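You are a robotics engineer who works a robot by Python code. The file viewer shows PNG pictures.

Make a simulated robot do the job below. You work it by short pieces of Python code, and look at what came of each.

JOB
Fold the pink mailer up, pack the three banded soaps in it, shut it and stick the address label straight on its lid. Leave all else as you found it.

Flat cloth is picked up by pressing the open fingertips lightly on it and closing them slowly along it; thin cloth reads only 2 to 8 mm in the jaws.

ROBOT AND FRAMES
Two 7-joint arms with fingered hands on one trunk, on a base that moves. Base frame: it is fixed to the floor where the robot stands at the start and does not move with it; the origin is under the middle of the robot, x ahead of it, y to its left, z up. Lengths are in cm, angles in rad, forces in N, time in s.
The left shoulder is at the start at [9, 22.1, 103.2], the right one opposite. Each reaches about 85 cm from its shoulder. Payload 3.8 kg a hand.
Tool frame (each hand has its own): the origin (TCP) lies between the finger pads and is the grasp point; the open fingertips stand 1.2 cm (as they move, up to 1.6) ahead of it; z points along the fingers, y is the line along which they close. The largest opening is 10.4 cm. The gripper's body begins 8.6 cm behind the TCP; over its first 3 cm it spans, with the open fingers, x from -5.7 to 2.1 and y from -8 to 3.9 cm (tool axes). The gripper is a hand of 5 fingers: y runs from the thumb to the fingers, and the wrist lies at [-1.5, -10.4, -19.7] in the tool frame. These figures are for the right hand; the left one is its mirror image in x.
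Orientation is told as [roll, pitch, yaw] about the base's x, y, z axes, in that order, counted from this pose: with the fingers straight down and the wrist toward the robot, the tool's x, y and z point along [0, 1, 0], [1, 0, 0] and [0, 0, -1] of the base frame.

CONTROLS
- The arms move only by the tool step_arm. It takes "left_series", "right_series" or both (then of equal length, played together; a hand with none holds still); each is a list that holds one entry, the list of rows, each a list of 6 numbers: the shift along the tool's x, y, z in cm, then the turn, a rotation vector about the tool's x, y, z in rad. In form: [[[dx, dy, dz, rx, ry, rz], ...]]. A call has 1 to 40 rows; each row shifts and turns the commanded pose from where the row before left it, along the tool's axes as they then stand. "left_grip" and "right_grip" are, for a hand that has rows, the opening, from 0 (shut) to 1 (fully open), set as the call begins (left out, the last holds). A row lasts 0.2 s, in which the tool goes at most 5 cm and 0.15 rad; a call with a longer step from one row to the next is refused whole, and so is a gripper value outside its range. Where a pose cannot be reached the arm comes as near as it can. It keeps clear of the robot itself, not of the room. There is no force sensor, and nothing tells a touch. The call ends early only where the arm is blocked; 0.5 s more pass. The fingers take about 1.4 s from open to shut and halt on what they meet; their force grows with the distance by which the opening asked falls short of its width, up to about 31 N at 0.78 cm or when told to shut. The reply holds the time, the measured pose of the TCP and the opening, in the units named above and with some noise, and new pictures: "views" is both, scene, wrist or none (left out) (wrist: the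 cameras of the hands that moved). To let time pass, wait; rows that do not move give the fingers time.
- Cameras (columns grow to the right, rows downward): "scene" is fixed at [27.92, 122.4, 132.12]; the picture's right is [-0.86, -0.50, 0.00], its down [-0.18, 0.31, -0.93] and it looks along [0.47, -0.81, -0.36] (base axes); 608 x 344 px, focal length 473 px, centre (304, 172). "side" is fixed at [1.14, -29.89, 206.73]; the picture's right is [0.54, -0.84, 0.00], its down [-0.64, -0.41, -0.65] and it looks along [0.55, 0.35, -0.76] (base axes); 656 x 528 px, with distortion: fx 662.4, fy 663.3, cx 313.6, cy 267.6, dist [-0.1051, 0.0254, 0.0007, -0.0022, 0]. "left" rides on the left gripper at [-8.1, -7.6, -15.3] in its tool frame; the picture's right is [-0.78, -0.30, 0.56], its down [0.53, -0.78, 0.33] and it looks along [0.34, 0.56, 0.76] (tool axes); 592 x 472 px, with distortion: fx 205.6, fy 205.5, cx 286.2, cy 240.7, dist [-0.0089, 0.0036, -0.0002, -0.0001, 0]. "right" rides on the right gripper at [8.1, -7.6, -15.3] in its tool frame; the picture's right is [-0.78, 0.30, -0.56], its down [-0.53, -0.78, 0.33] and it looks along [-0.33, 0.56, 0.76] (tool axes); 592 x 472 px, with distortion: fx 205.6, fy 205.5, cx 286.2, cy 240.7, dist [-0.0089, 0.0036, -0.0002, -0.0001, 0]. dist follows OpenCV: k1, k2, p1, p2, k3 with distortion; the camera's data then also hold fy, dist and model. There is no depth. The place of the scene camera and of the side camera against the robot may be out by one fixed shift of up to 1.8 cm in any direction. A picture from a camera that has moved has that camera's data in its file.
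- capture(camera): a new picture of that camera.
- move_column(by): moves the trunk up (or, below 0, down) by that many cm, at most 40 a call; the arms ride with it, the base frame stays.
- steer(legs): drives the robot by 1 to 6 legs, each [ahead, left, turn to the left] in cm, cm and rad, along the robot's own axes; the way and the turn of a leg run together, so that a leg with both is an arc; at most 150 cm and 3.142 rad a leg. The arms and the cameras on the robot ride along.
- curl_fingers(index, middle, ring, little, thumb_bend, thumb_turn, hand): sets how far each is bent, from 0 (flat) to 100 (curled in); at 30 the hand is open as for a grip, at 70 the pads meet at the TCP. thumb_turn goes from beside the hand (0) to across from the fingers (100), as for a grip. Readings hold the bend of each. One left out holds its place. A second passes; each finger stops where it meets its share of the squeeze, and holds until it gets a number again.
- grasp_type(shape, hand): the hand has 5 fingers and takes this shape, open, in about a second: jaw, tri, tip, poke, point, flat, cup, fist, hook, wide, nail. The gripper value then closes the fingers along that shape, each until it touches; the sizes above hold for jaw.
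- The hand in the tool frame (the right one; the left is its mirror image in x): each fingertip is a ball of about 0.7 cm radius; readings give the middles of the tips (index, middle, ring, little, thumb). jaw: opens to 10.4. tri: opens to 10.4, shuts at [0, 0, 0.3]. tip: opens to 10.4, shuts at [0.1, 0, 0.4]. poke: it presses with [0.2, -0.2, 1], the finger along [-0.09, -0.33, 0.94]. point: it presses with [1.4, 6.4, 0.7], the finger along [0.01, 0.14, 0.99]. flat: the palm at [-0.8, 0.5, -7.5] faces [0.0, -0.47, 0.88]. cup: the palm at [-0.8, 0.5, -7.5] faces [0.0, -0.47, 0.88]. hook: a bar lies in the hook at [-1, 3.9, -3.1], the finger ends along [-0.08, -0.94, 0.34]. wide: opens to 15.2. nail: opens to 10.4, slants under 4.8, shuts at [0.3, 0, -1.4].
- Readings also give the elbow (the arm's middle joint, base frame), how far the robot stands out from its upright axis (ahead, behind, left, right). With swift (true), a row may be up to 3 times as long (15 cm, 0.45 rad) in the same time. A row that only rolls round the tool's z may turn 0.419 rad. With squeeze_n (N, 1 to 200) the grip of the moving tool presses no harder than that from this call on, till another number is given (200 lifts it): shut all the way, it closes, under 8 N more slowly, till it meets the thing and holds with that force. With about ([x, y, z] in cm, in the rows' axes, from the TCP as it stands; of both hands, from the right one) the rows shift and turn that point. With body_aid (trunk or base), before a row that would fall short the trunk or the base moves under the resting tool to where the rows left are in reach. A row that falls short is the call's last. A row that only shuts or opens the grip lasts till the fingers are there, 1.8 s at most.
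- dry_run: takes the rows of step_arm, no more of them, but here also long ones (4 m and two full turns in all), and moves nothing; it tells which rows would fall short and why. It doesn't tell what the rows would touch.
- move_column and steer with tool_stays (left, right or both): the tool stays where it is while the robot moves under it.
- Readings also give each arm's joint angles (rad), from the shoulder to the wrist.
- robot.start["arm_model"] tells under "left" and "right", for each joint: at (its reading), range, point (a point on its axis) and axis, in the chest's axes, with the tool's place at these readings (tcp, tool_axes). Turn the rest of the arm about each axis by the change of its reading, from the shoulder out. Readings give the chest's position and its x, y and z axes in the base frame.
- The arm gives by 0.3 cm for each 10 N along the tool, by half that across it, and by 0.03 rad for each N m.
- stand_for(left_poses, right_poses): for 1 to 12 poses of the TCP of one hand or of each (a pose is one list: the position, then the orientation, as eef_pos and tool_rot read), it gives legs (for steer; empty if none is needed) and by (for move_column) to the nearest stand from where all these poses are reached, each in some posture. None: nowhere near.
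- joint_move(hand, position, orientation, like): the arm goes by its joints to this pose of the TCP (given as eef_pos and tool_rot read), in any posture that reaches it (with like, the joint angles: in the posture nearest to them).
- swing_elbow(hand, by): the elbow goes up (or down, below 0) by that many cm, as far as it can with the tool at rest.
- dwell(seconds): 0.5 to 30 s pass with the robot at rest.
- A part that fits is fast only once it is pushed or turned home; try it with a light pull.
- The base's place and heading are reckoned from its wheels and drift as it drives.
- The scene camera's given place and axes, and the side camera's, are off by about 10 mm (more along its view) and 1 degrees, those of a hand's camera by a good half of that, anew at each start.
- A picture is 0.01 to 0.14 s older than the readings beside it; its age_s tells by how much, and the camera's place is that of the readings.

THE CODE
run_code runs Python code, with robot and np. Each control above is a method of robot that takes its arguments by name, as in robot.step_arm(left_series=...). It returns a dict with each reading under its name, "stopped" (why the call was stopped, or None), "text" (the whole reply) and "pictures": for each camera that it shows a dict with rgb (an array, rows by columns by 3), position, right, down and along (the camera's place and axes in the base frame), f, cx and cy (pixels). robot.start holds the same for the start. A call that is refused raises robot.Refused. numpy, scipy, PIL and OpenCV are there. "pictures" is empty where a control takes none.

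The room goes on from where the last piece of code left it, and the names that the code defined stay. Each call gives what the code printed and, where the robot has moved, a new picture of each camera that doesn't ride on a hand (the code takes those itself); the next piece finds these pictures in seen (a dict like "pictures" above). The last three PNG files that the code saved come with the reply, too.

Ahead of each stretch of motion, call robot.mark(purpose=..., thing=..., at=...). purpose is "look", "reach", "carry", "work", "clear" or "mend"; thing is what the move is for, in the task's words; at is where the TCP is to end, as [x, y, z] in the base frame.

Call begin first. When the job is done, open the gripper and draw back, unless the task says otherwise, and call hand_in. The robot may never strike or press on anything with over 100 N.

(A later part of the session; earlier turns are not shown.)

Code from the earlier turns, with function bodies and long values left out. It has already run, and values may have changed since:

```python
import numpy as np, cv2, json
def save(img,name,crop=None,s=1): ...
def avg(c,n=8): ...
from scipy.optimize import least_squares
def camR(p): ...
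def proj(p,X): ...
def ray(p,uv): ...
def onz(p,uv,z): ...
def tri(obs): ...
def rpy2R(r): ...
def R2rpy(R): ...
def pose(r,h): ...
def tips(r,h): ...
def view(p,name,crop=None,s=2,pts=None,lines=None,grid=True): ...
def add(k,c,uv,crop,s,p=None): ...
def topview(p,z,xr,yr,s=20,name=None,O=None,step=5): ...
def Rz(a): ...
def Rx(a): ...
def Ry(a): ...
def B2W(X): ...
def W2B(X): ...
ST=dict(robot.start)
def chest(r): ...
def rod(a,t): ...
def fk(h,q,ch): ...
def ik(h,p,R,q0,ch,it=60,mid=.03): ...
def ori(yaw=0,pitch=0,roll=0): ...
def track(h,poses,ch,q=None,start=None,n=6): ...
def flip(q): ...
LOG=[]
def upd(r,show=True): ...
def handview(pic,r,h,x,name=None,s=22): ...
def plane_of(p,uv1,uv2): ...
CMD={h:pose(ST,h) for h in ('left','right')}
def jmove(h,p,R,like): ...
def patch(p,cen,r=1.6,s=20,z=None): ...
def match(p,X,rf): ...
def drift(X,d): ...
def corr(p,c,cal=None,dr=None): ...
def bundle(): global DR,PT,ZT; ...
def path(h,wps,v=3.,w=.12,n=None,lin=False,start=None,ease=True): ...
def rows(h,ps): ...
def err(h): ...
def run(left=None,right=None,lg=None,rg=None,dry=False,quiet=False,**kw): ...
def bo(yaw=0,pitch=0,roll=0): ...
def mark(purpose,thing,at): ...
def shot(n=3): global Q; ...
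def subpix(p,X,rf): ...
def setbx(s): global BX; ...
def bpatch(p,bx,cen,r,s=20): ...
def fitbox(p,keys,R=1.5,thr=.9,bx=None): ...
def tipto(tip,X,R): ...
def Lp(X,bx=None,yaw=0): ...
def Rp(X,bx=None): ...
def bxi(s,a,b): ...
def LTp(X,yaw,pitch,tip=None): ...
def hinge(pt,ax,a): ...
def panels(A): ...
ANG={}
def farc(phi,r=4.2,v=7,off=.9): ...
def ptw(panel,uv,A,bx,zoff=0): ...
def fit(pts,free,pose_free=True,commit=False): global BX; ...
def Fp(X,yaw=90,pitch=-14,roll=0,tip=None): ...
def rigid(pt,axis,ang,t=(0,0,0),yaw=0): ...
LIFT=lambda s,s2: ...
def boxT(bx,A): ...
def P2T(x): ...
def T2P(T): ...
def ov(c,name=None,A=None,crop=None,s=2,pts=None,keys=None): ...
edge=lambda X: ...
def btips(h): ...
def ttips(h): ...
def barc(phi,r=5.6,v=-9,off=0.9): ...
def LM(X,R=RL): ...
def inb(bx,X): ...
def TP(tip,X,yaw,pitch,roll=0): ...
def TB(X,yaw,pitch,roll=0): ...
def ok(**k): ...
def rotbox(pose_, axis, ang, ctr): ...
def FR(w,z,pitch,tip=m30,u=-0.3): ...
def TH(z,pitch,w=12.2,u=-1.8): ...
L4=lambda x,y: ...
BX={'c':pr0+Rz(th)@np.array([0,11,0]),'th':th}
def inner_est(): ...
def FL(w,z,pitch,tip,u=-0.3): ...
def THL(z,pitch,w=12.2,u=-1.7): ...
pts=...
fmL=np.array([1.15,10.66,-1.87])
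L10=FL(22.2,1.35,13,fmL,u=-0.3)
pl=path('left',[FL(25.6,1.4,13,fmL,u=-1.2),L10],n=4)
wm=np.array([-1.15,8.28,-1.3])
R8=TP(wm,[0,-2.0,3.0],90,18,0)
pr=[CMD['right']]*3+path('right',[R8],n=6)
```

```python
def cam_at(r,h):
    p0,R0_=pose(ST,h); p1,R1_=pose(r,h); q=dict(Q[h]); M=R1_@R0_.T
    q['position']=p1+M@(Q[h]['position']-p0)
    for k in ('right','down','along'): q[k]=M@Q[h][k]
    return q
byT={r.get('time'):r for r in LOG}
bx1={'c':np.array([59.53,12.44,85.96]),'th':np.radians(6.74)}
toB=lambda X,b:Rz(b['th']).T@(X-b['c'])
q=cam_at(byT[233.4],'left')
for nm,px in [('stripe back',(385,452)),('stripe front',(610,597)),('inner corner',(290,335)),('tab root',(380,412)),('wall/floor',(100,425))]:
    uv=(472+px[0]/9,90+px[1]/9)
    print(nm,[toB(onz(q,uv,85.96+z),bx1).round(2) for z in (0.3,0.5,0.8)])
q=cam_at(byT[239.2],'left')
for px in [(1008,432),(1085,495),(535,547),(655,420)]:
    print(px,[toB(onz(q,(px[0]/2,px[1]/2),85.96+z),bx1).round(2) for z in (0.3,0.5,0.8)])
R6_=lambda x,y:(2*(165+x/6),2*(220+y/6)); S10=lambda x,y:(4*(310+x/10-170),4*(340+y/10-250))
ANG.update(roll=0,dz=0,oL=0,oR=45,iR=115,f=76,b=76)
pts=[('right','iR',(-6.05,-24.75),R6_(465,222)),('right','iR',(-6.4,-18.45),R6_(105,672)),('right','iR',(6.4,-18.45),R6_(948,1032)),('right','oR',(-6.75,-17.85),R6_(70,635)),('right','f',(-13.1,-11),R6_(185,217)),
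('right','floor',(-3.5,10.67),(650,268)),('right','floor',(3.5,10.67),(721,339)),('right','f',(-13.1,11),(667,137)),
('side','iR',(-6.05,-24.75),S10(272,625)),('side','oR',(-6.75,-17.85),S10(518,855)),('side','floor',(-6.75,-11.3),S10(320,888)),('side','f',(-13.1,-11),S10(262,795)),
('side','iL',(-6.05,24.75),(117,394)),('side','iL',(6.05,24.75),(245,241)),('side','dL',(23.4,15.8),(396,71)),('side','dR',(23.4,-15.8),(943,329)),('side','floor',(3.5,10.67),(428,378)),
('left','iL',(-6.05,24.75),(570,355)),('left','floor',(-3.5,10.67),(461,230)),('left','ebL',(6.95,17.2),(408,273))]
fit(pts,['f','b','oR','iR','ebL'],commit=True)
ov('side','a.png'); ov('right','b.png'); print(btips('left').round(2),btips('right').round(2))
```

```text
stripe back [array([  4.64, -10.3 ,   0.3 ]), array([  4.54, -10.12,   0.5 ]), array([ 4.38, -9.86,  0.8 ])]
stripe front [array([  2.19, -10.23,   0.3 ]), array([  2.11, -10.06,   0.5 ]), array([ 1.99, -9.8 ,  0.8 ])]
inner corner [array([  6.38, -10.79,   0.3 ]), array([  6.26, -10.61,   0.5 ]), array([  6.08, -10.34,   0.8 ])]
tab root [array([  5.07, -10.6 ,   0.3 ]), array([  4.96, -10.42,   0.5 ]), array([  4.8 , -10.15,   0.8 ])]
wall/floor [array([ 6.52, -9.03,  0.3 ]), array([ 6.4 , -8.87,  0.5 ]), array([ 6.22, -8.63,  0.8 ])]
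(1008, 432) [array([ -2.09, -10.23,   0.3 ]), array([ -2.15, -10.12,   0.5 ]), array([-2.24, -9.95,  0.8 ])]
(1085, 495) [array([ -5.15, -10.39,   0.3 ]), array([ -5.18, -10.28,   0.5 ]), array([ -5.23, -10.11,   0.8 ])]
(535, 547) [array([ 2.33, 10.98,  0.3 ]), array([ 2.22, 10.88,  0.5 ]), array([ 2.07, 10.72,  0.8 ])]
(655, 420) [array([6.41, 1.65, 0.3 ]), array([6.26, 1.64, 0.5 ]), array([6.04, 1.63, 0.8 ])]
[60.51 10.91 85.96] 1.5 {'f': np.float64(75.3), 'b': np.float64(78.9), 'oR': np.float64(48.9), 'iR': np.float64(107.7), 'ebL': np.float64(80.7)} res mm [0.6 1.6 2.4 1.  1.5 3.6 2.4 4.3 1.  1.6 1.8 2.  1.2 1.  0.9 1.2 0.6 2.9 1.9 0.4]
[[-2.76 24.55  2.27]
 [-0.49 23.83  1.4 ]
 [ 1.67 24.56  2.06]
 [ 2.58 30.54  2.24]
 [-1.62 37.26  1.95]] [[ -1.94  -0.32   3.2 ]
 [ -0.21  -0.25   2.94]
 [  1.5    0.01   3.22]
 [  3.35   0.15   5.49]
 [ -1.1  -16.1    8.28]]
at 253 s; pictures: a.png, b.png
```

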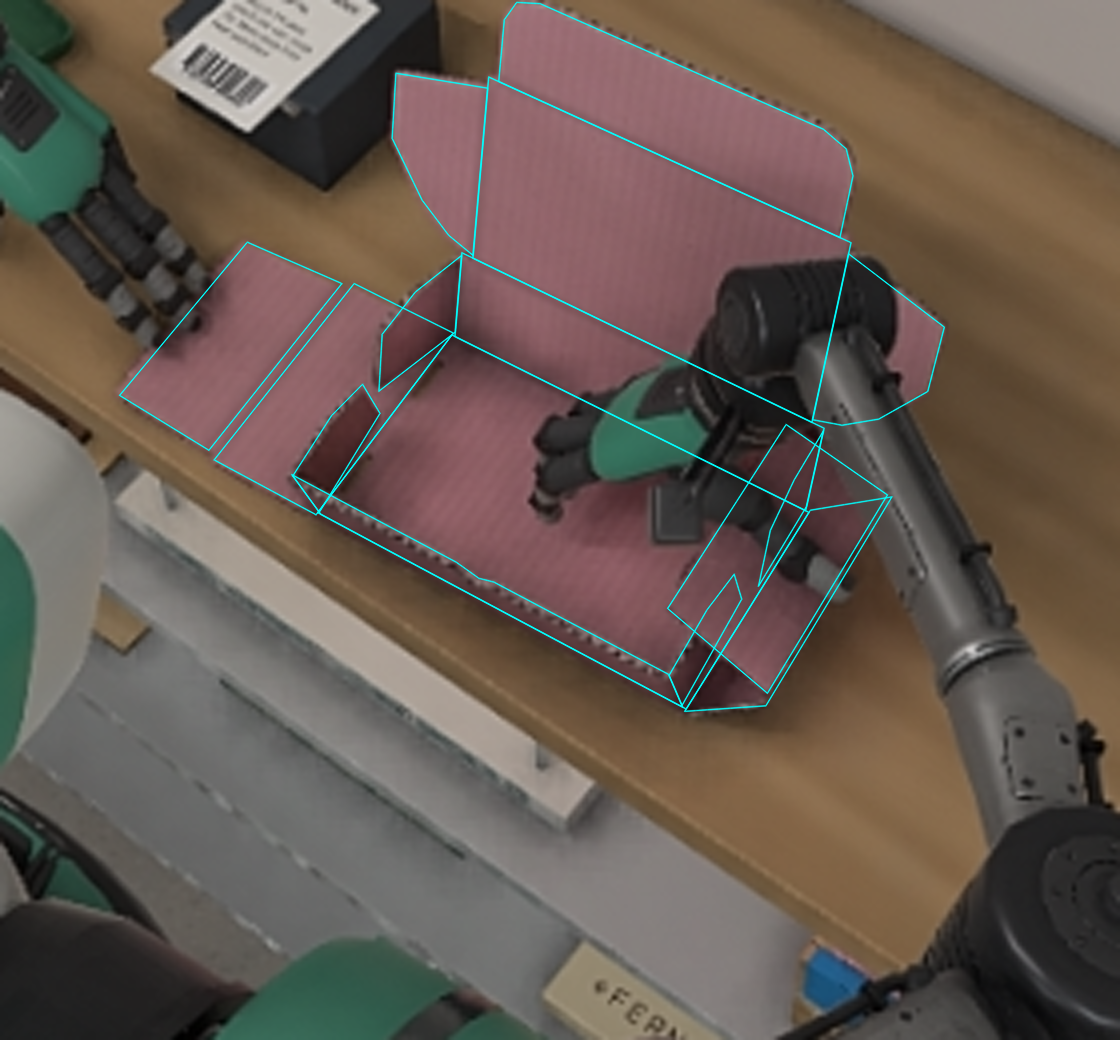

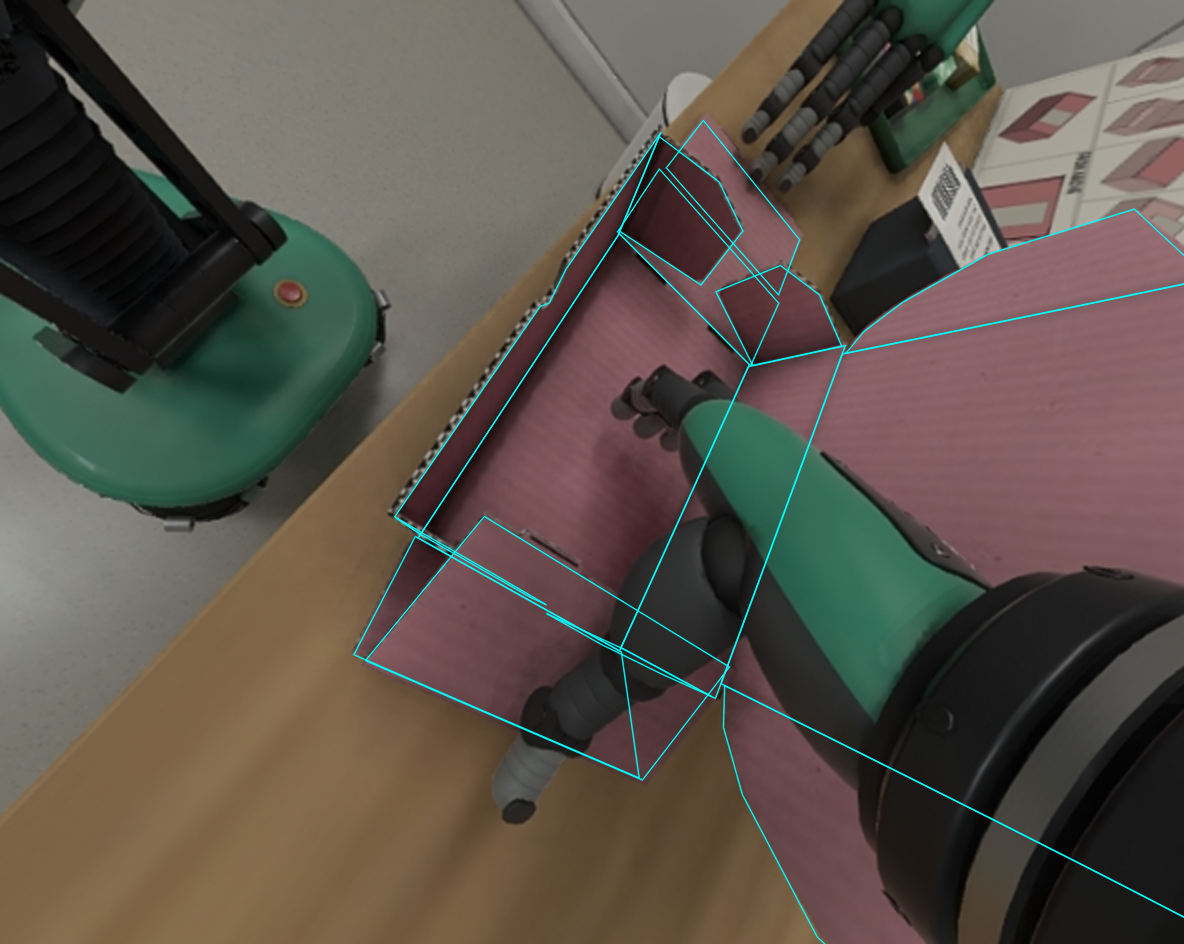

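```python
def two(tA,A,tB,B,roll,x0=(10,10)):
    # tip tA exactly at box point A, direction to tip tB toward box point B
    d=np.array(B,float)-A; d/=np.linalg.norm(d); e=np.array(tB)-tA; e=e/np.linalg.norm(e)
    f=lambda x:Rz(BX['th']).T@bo(x[0],x[1],roll)@e-d
    x=least_squares(f,x0).x
    return TP(tA,A,x[0],x[1],roll),x
tc=np.array([2.2,-7.3,-0.94]); i5=np.array([-1.08,9.15,-1.9])
def show(P,pts):
    print('  ',[W2B(P[0]+P[1]@np.array(t)).round(1).tolist() for t in pts])
chk=[i5,(1.15,10.66,-1.87),(3.3,9.8,-2.36),(4.3,4,-1.2),(-1.0,6.6,-5.0),(-1.2,3,-6.3),(5.8,2,-7),(-8.1,-7.6,-15.3)]
S0,x=two(tc,[-10.3,11.0,8.8],i5,[5.7,15.5,6.5],-28); print(x); show(S0,chk)
S1,x=two(tc,[-9.9,9.9,6.0],i5,[6.2,13.7,4.0],-28); print(x); show(S1,chk)
S2,x=two(tc,[-8.1,9.9,6.15],i5,[8.1,13.3,4.0],-28); print(x); show(S2,chk)
S3,x=two(tc,[-8.1,9.9,6.15],i5,[8.4,10.7,3.9],-28); print(x); show(S3,chk)
R9=TP(wm,[0,-0.6,0.25],90,24,0)
W=[FL(26,5,13,fmL,u=-0.5),TB([-2.5,25,8],-45,14,-12),S0]
pl=path('left',W,v=3.2,w=.13); pr=path('right',[TP(wm,[0,-0.6,1.6],90,24,0),R9],n=6); print(len(pl))
ok(left=pl+path('left',[S1,S2,S3],start=S0),right=pr)
```

```text
[24.16 16.22]
   [[5.7, 15.5, 6.5], [6.0, 17.8, 5.0], [4.2, 19.3, 4.7], [-1.4, 17.2, 4.9], [3.6, 16.2, 9.8], [0.5, 15.3, 12.0], [-3.7, 20.6, 9.7], [-5.1, 10.7, 25.7]]
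[21.71 15.23]
   [[6.3, 13.7, 4.0], [6.7, 16.0, 2.6], [5.0, 17.6, 2.2], [-0.7, 15.7, 2.3], [4.1, 14.5, 7.3], [1.1, 13.7, 9.4], [-2.9, 19.2, 7.1], [-5.0, 9.3, 23.0]]
[20.29 15.74]
   [[8.2, 13.3, 4.0], [8.6, 15.6, 2.5], [7.0, 17.2, 2.2], [1.2, 15.5, 2.4], [6.1, 14.2, 7.3], [3.0, 13.5, 9.4], [-0.9, 19.0, 7.2], [-3.1, 9.2, 23.1]]
[11.22 16.1 ]
   [[8.5, 10.7, 3.9], [9.3, 12.8, 2.4], [7.9, 14.7, 2.1], [2.0, 13.9, 2.3], [6.6, 11.9, 7.2], [3.4, 11.7, 9.4], [0.5, 17.7, 7.1], [-3.2, 8.5, 23.1]]
19
every row is in reach
left fingertips at the last pose, as now bent (base frame): [[69.3, 22.4, 90.1], [69.4, 24.1, 88.4], [68.0, 26.0, 88.0], [62.1, 25.0, 88.2], [57.1, 19.2, 90.3]]
right fingertips at the last pose, as now bent (base frame): [[58.7, 10.4, 86.5], [60.4, 10.4, 86.3], [62.1, 10.7, 86.6], [63.9, 11.1, 88.7], [59.8, -4.8, 93.2]]
at 253 s; pictures: scene, side
```

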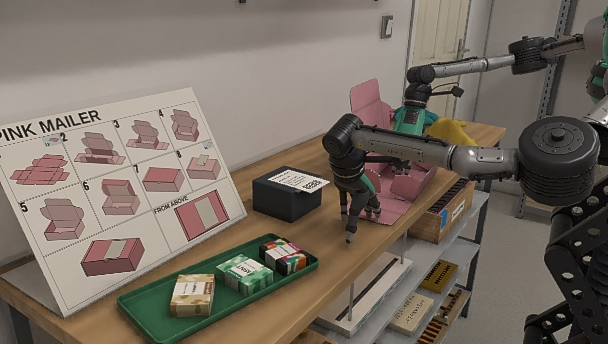

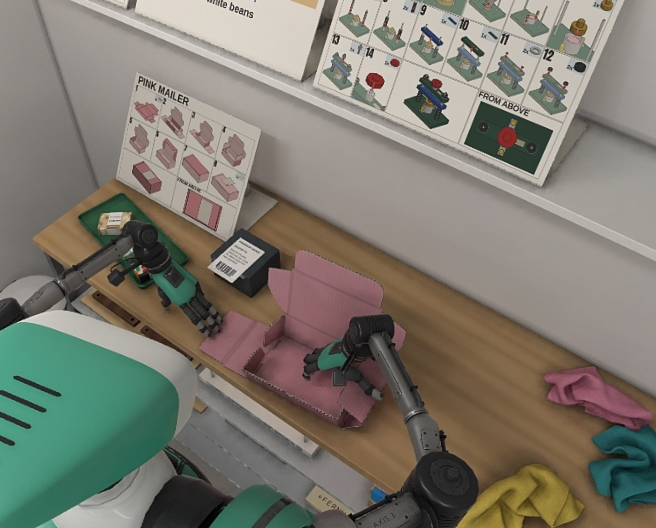

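```python
i7=np.array([-1.02,8.95,-1.7]); chk[0]=i7
S0,x=two(tc,[-10.5,10.8,8.8],i7,[5.5,15.0,6.6],-38); print(x); show(S0,chk)
S1,x=two(tc,[-10.1,9.6,6.15],i7,[6.0,13.5,4.2],-40); print(x); show(S1,chk)
S2,x=two(tc,[-7.9,9.6,6.35],i7,[8.2,13.0,4.2],-41); print(x); show(S2,chk)
W=[FL(26,5,13,fmL,u=-0.5),TB([-2.5,25,8],-45,14,-14),S0]
pl=path('left',W,v=3.2,w=.13); p2=path('left',[S1],n=3,start=S0)+path('left',[S2],n=4,start=S1)
if ok(left=pl+p2,right=pr):
    mark('mend','pink mailer: stand the front and back walls up again',S2[0])
    run(left=pl,right=pr)
    r=upd(robot.curl_fingers(index=7,thumb_bend=0,hand='left')); print(r['left_bend'],ttips('left').round(2))
    shot(); ov('left','a.png'); ov('side','b.png'); ov('right','c.png')
    print(btips('left').round(2),btips('right').round(2))
```

```text
[21.94 16.66]
   [[5.4, 15.0, 6.6], [5.9, 17.1, 5.0], [4.2, 18.6, 4.3], [-1.4, 16.4, 4.5], [3.2, 16.3, 9.8], [0.1, 15.7, 11.9], [-4.0, 20.5, 8.6], [-6.3, 13.3, 25.8]]
[20.52 16.03]
   [[5.9, 13.5, 4.2], [6.5, 15.6, 2.5], [4.8, 17.0, 1.8], [-0.8, 15.0, 1.9], [3.7, 14.9, 7.3], [0.5, 14.5, 9.4], [-3.5, 19.2, 5.8], [-6.3, 12.5, 23.2]]
[18.67 16.88]
   [[8.2, 13.0, 4.2], [8.8, 15.1, 2.5], [7.1, 16.5, 1.7], [1.5, 14.6, 1.9], [6.0, 14.6, 7.3], [2.9, 14.2, 9.4], [-1.0, 19.0, 5.8], [-3.9, 12.7, 23.3]]
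every row is in reach
left fingertips at the last pose, as now bent (base frame): [[69.0, 25.0, 90.5], [68.9, 26.3, 88.4], [67.2, 27.8, 87.7], [61.6, 25.6, 87.8], [57.6, 19.6, 91.0]]
right fingertips at the last pose, as now bent (base frame): [[58.7, 10.4, 86.5], [60.4, 10.4, 86.3], [62.1, 10.7, 86.6], [63.9, 11.1, 88.7], [59.8, -4.8, 93.2]]
left t 258.4 box [-2.93 11.39  7.31] err [0.05 0.05 0.02] [ 0.4  -0.19  0.25] gap 12.14 bend [0.0, 0.0, 0.0, 47.0, 33.0, 100.0]
right t 258.4 box [-1.03 -8.62  3.02] err [0.12 0.08 0.59] [ 1.61 -0.32  0.33] gap 15.14 bend [14.0, 16.0, 13.0, 0.0, 0.0, 100.0]
["left joints allow a turn about the tool's z of: [0.698, -1.92]", "right joints allow a turn about the tool's z of: [3.316, -1.047]"]
[8.0, 0.0, 0.0, 47.0, 3.0, 96.0] [[-1.07  8.91 -1.68]
 [ 1.15 10.66 -1.87]
 [ 3.32  9.83 -2.36]
 [ 4.32  3.98 -1.2 ]
 [-0.25 -7.88 -0.84]]
[[  5.25  15.03   6.53]
 [  5.78  17.27   4.88]
 [  4.03  18.74   4.21]
 [ -1.59  16.52   4.39]
 [-10.02   8.92  10.13]] [[ -1.77  -0.3    1.19]
 [  0.16   0.49   1.09]
 [  1.67   0.02   1.22]
 [  3.49   0.33   3.5 ]
 [ -1.09 -15.64   7.47]]
at 260 s; pictures: scene, side, a.png, b.png, c.png
```

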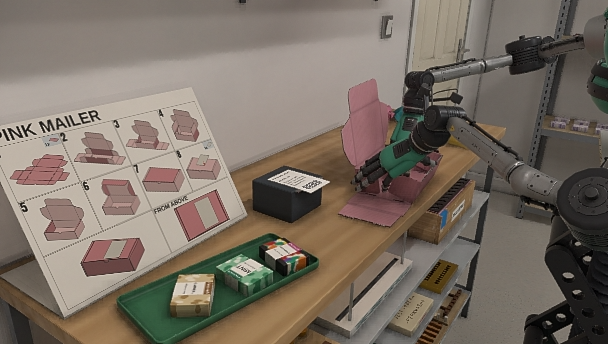

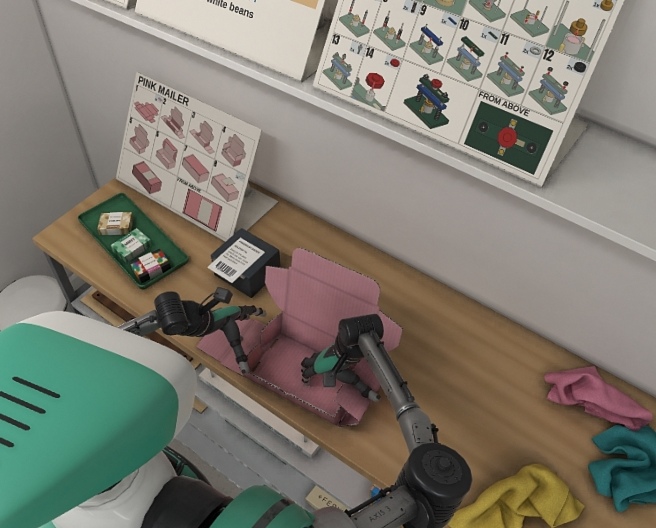

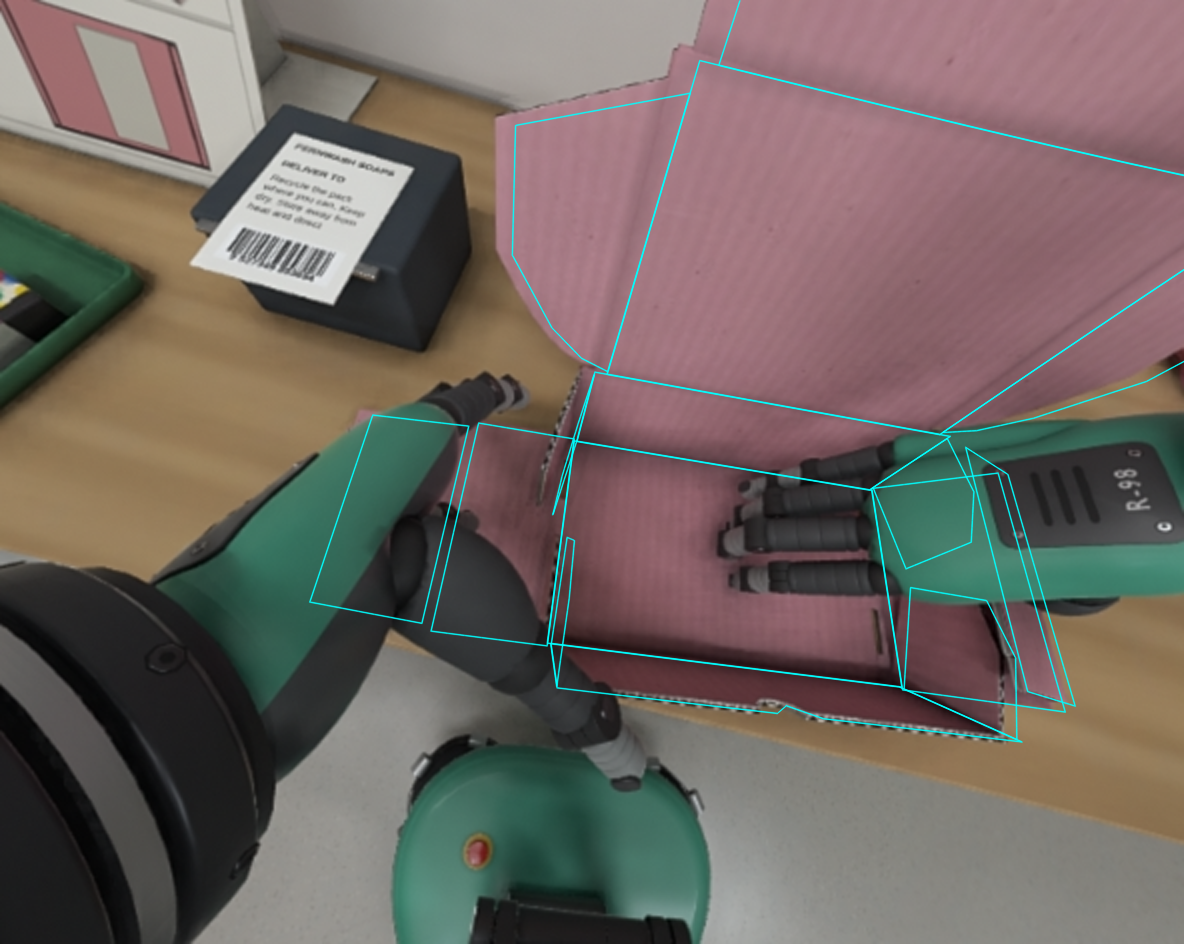

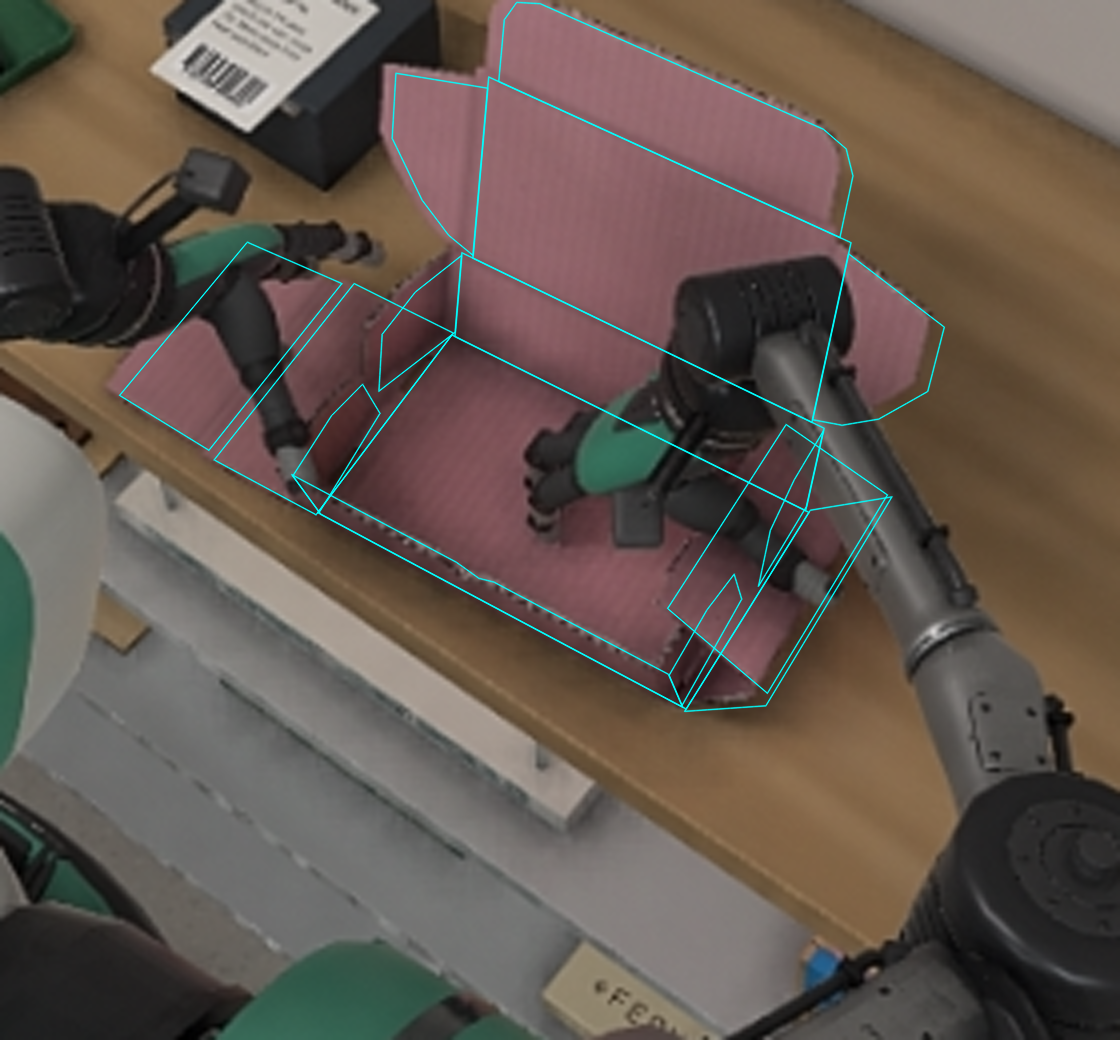

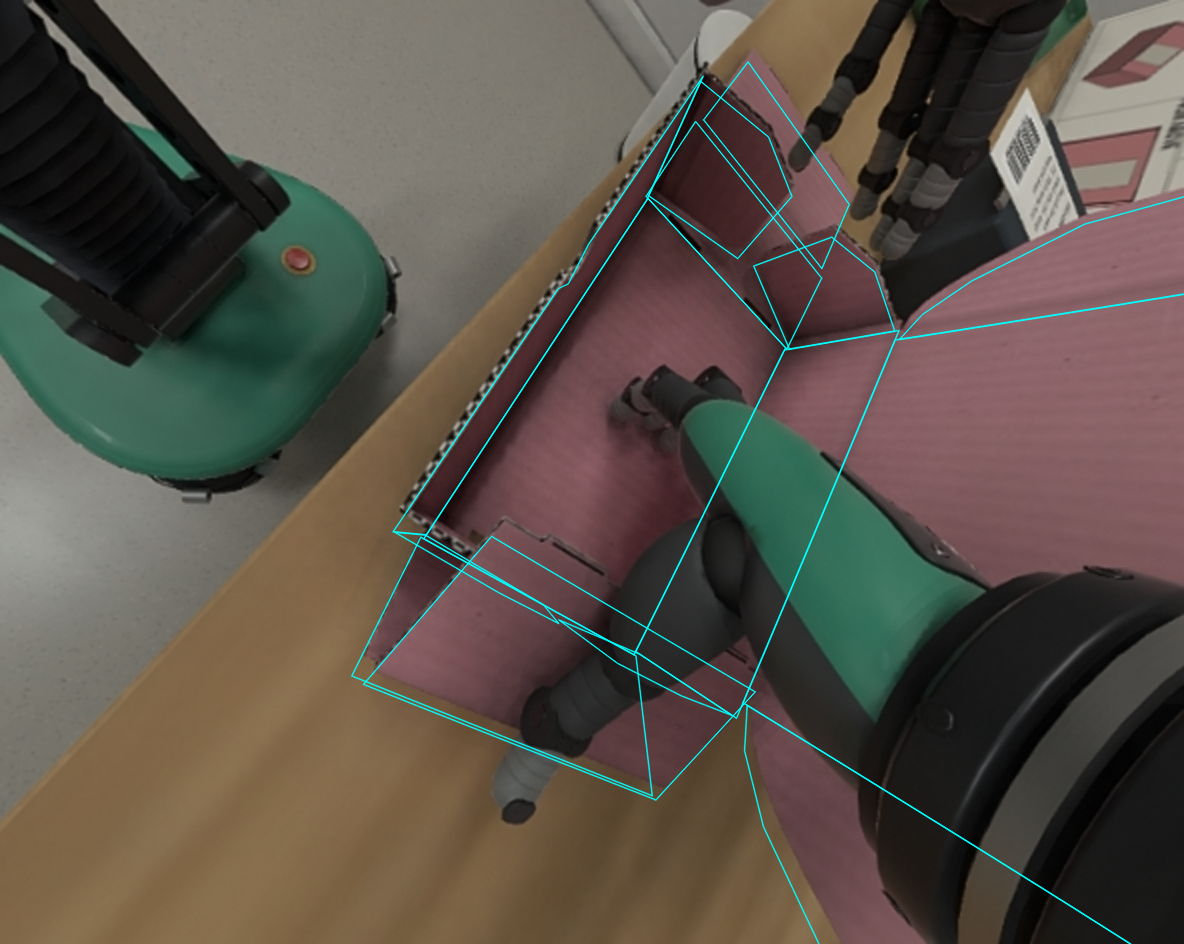

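```python
pts=[('side','iL',(-6.05,24.75),(106,386)),('side','dL',(23.4,15.8),(384,64)),('side','dR',(23.4,-15.8),(931,318)),('side','oR',(-6.75,-17.85),(752,697)),('side','f',(-13.1,-11),(657,667)),
('left','floor',(-3.5,-10.67),(877,631)),('left','dL',(23.4,15.8),(496,115)),('left','iL',(6.05,24.75),(357,409)),('left','f',(-13.1,-11),(1002,737)),('left','f',(-12.05,0),(772,702)),
('right','f',(-13.1,-11),(402,510)),('right','f',(-13.1,11),(706,73)),('right','iR',(-6.05,-24.75),(504,519)),('right','iL',(-6.05,24.75),(753,50))]
fit(pts,['f','b','oR','iR'],commit=True)
r=upd(robot.curl_fingers(index=11,hand='left')); T=ttips('left'); print(r['left_bend'],T.round(2))
tc=T[4].copy(); i11=T[0].copy(); chk[0]=i11
S1,x=two(tc,[-10.1,9.3,6.15],i11,[6.0,13.5,4.2],-40); print(x); show(S1,chk)
S2,x=two(tc,[-7.9,9.3,6.35],i11,[8.2,12.8,4.2],-41); print(x); show(S2,chk)
```

```text
[60.55 11.69 85.96] 1.58 {'f': np.float64(75.1), 'b': np.float64(78.3), 'oR': np.float64(48.5), 'iR': np.float64(105.9)} res mm [1.4 0.6 0.8 0.4 1.1 1.8 1.3 2.5 3.  1.  2.3 5.  0.7 4.4]
[11.0, 0.0, 0.0, 47.0, 3.0, 96.0] [[-0.93  8.38 -1.17]
 [ 1.15 10.66 -1.87]
 [ 3.32  9.83 -2.36]
 [ 4.32  3.98 -1.2 ]
 [-0.25 -7.88 -0.84]]
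[15.72  9.12]
   [[5.5, 13.4, 4.3], [7.0, 15.9, 3.1], [5.5, 17.5, 2.2], [-0.2, 15.9, 1.7], [3.7, 15.4, 7.5], [0.2, 15.1, 9.2], [-2.9, 20.3, 5.4], [-8.3, 13.2, 22.0]]
[13.32  9.88]
   [[7.9, 12.7, 4.2], [9.5, 15.2, 3.0], [8.0, 16.8, 2.2], [2.2, 15.5, 1.6], [6.1, 14.8, 7.4], [2.7, 14.7, 9.2], [-0.3, 19.9, 5.3], [-5.8, 13.5, 22.1]]
at 262 s; pictures: scene, side
```

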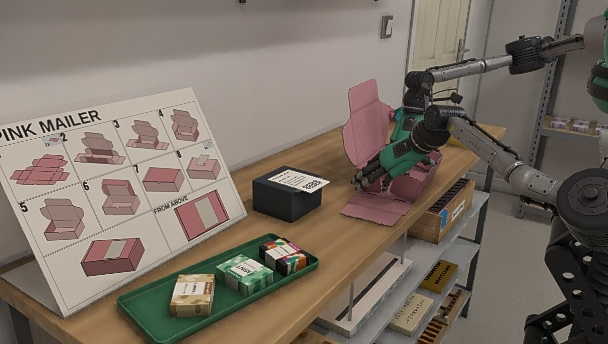

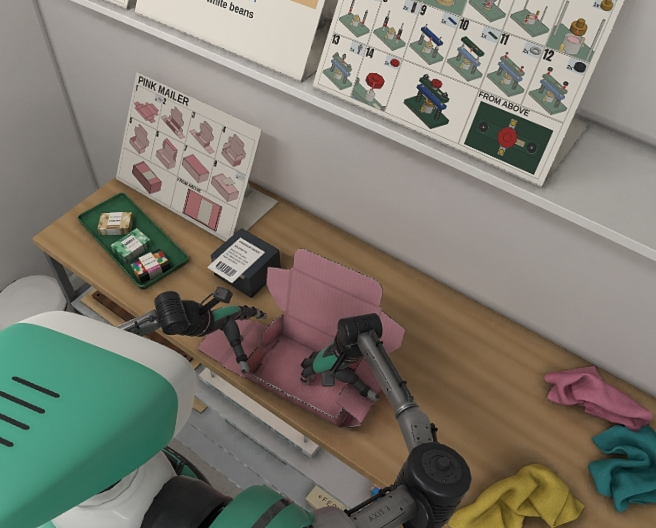

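```python
p2=path('left',[S1],n=3)+path('left',[S2],n=4,start=S1)
if ok(left=p2):
    mark('mend','pink mailer: stand the front and back walls up again',S2[0])
    run(left=p2)
    shot(); ov('left','a.png'); ov('side','b.png'); ov('right','c.png')
    print(btips('left').round(2),btips('right').round(2),err('right'))
```

```text
every row is in reach
left fingertips at the last pose, as now bent (base frame): [[68.1, 24.7, 90.2], [69.5, 27.2, 89.0], [68.0, 28.9, 88.1], [62.3, 27.3, 87.5], [52.3, 20.8, 92.2]]
left t 263.8 box [-0.47 10.63  4.43] err [-0.07 -0.07  0.22] [0.16 0.19 0.08] gap 14.77 bend [11.0, 0.0, 0.0, 47.0, 9.0, 100.0]
["left joints allow a turn about the tool's z of: [0.524, -2.443]"]
[[ 7.8  12.67  4.44]
 [ 9.37 15.13  3.23]
 [ 7.94 16.81  2.34]
 [ 2.08 15.41  1.85]
 [-7.95  9.34  6.48]] [[ -1.83  -1.21   1.24]
 [ -0.13  -1.29   1.09]
 [  1.61  -0.91   1.28]
 [  3.44  -0.61   3.56]
 [ -1.22 -16.56   7.52]] (array([0.06, 0.15, 0.52]), array([ 0.03, -0.01,  0.  ]))
at 264 s; pictures: scene, side, a.png, b.png, c.png
```

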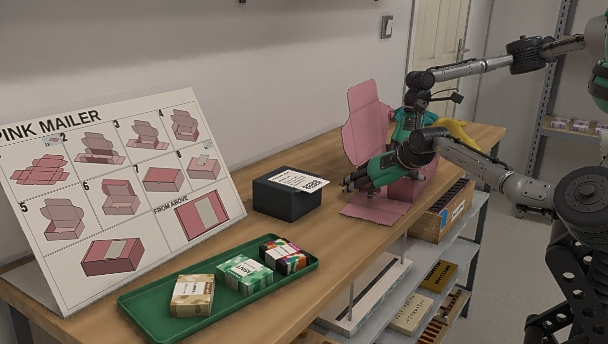

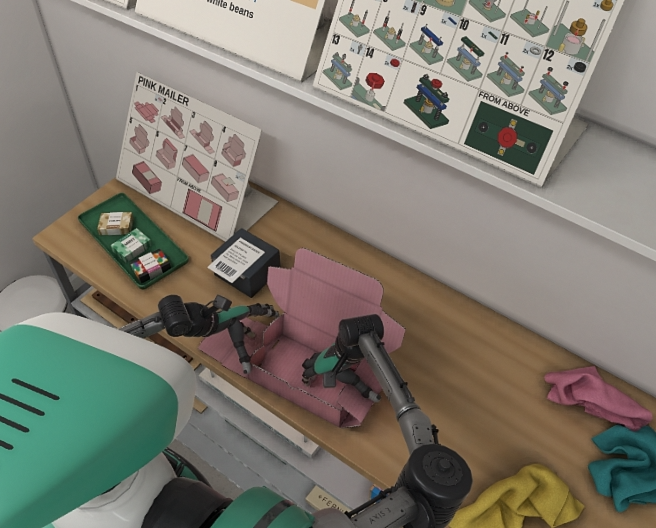

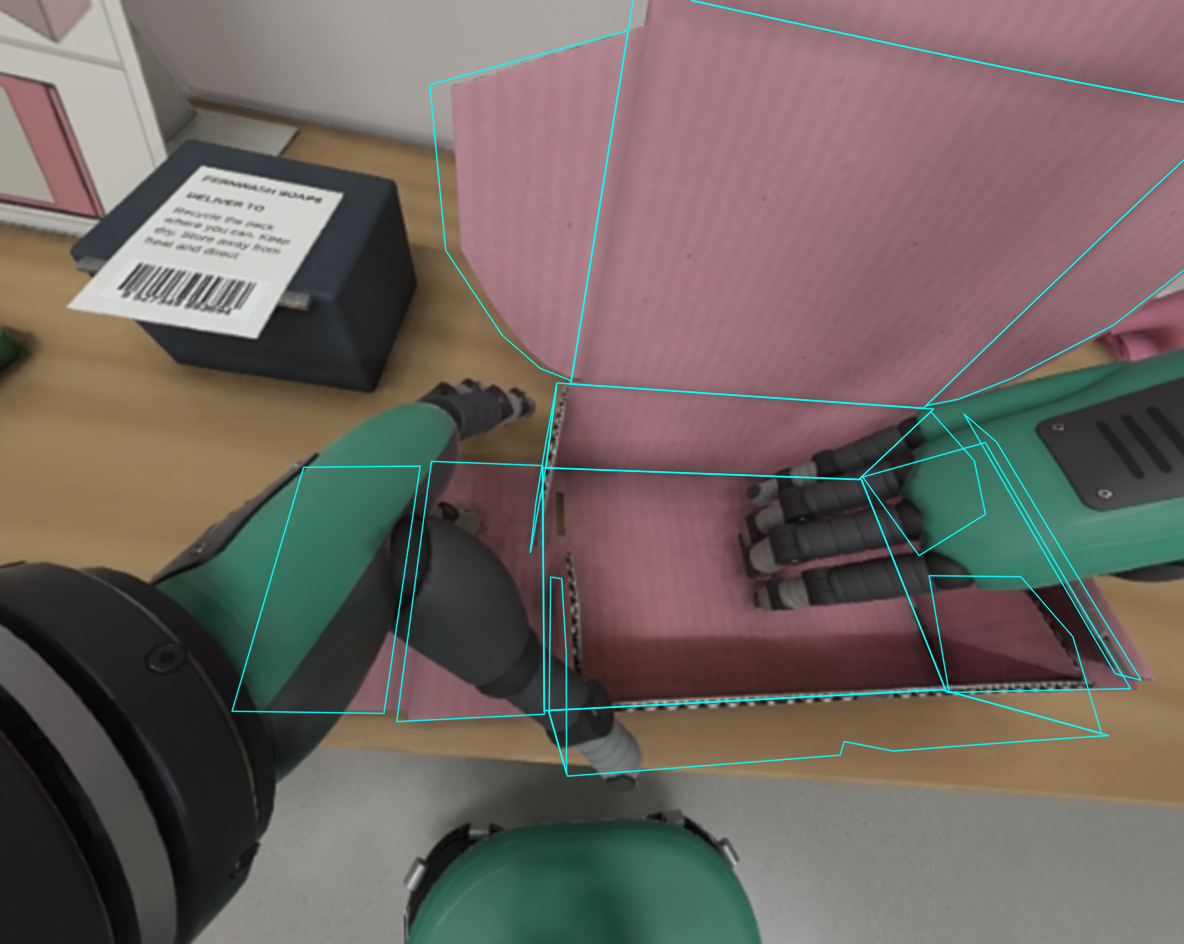

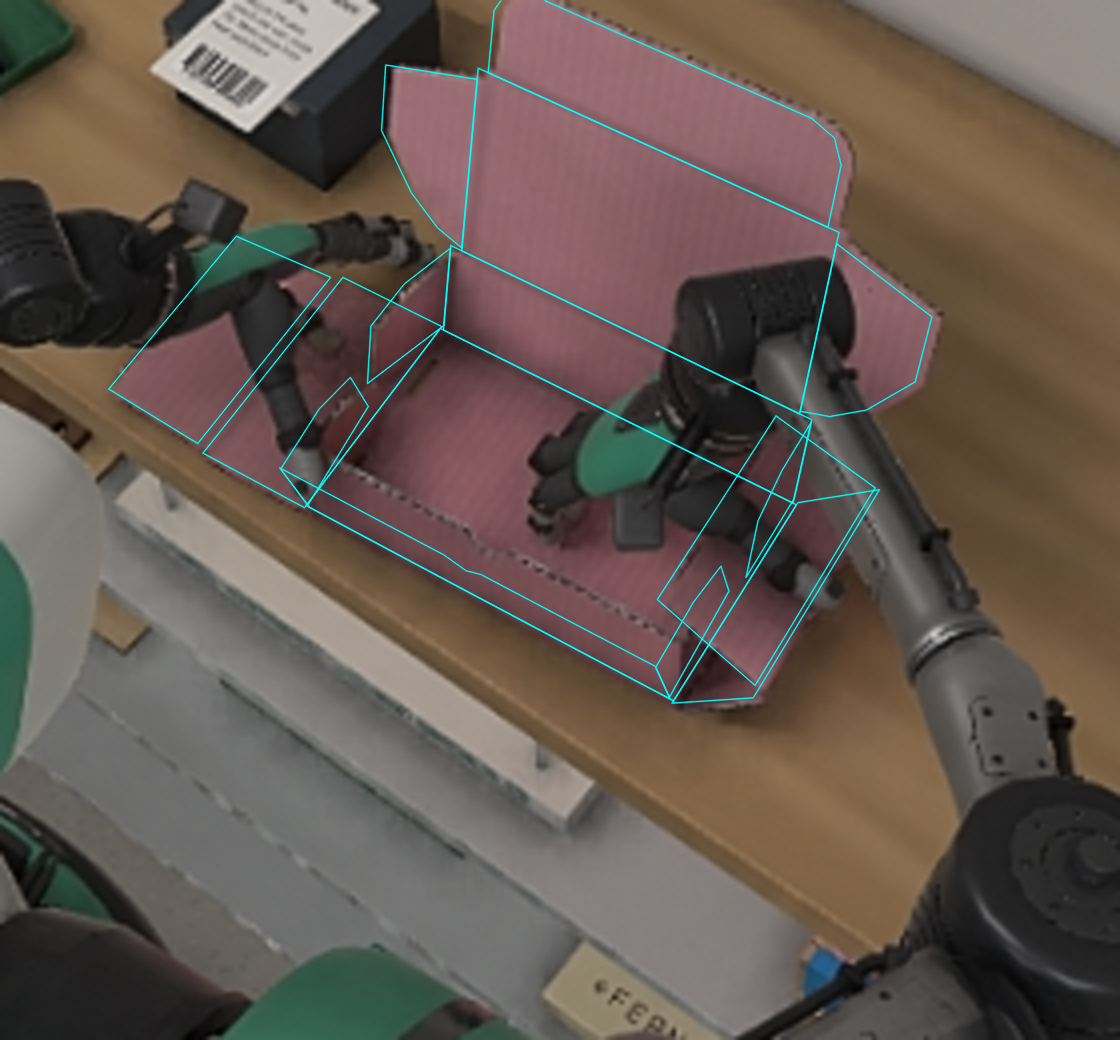

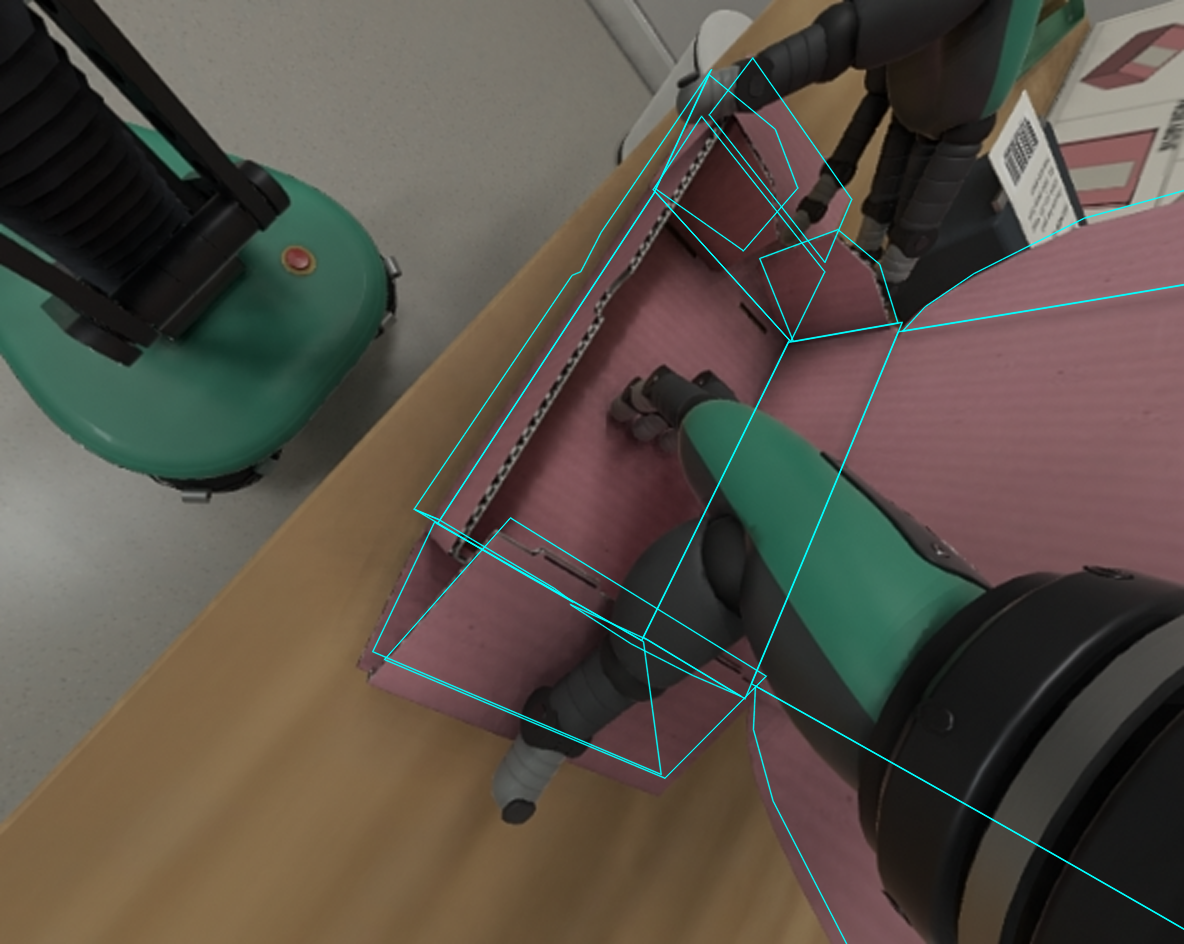

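```python
pts=[('side','iL',(-6.05,24.75),(110,389)),('side','dL',(23.4,15.8),(393,69)),('side','dR',(23.4,-15.8),(940,318)),('side','oR',(-6.75,-17.85),(760,705)),('side','f',(-13.1,-11),(668,634)),('side','floor',(-6.75,-11.3),(675,706)),
('left','floor',(3.5,10.67),(561,514)),('left','dL',(23.4,15.8),(453,88)),('left','f',(-13.1,-11),(1090,683)),
('right','f',(-13.1,-11),(455,553)),('right','f',(-13.1,11),(731,117)),('right','floor',(3.5,10.67),(753,317)),('right','iR',(-6.05,-24.75),(498,530))]
fit(pts,['f','b','oR','iR'],commit=True)
T=btips('left'); print(T.round(2))
t0=W2B(CMD['left'][0]+CMD['left'][1]@tc); print(t0)
S3,x=two(tc,t0+[0.15,0,0],i11,[8.3,10.1,3.8],-42); print(x); show(S3,chk)
p2=path('left',[S3],n=4)
if ok(left=p2):
    run(left=p2)
    shot(); ov('left','a.png'); ov('side','b.png'); ov('right','c.png')
    print(btips('left').round(2),err('right'))
```

```text
[60.41 11.29 85.96] 1.33 {'f': np.float64(93.7), 'b': np.float64(77.5), 'oR': np.float64(47.8), 'iR': np.float64(105.1)} res mm [1.9 1.3 1.2 0.8 6.5 2.1 1.4 2.9 1.7 1.9 5.9 1.4 0.7]
[[ 7.89 13.11  4.44]
 [ 9.45 15.58  3.23]
 [ 8.01 17.25  2.34]
 [ 2.16 15.82  1.85]
 [-7.85  9.71  6.48]]
[-7.8   9.67  6.35]
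[ 2.55 11.55]
   [[8.4, 10.1, 3.8], [10.4, 12.2, 2.5], [9.2, 14.1, 1.6], [3.3, 13.8, 1.3], [7.1, 12.6, 7.0], [3.8, 13.1, 8.8], [1.7, 18.7, 4.9], [-4.3, 13.7, 22.0]]
every row is in reach
left fingertips at the last pose, as now bent (base frame): [[68.6, 21.6, 89.7], [70.4, 23.8, 88.4], [69.3, 25.7, 87.5], [63.3, 25.2, 87.1], [52.6, 20.9, 92.1]]
left t 265.1 box [-0.05  9.92  4.32] err [0.01 0.29 0.32] [0.26 0.33 0.99] gap 14.96 bend [10.0, 0.0, 0.0, 47.0, 8.0, 100.0]
["left joints allow a turn about the tool's z of: [2.269, -2.793]"]
[[ 8.58 10.83  4.  ]
 [10.36 12.68  2.75]
 [ 9.2  14.56  1.86]
 [ 3.18 14.15  1.57]
 [-7.66  9.98  6.68]] (array([-0.01,  0.25,  0.65]), array([ 0.03, -0.01,  0.  ]))
at 266 s; pictures: scene, side, a.png, b.png, c.png
```

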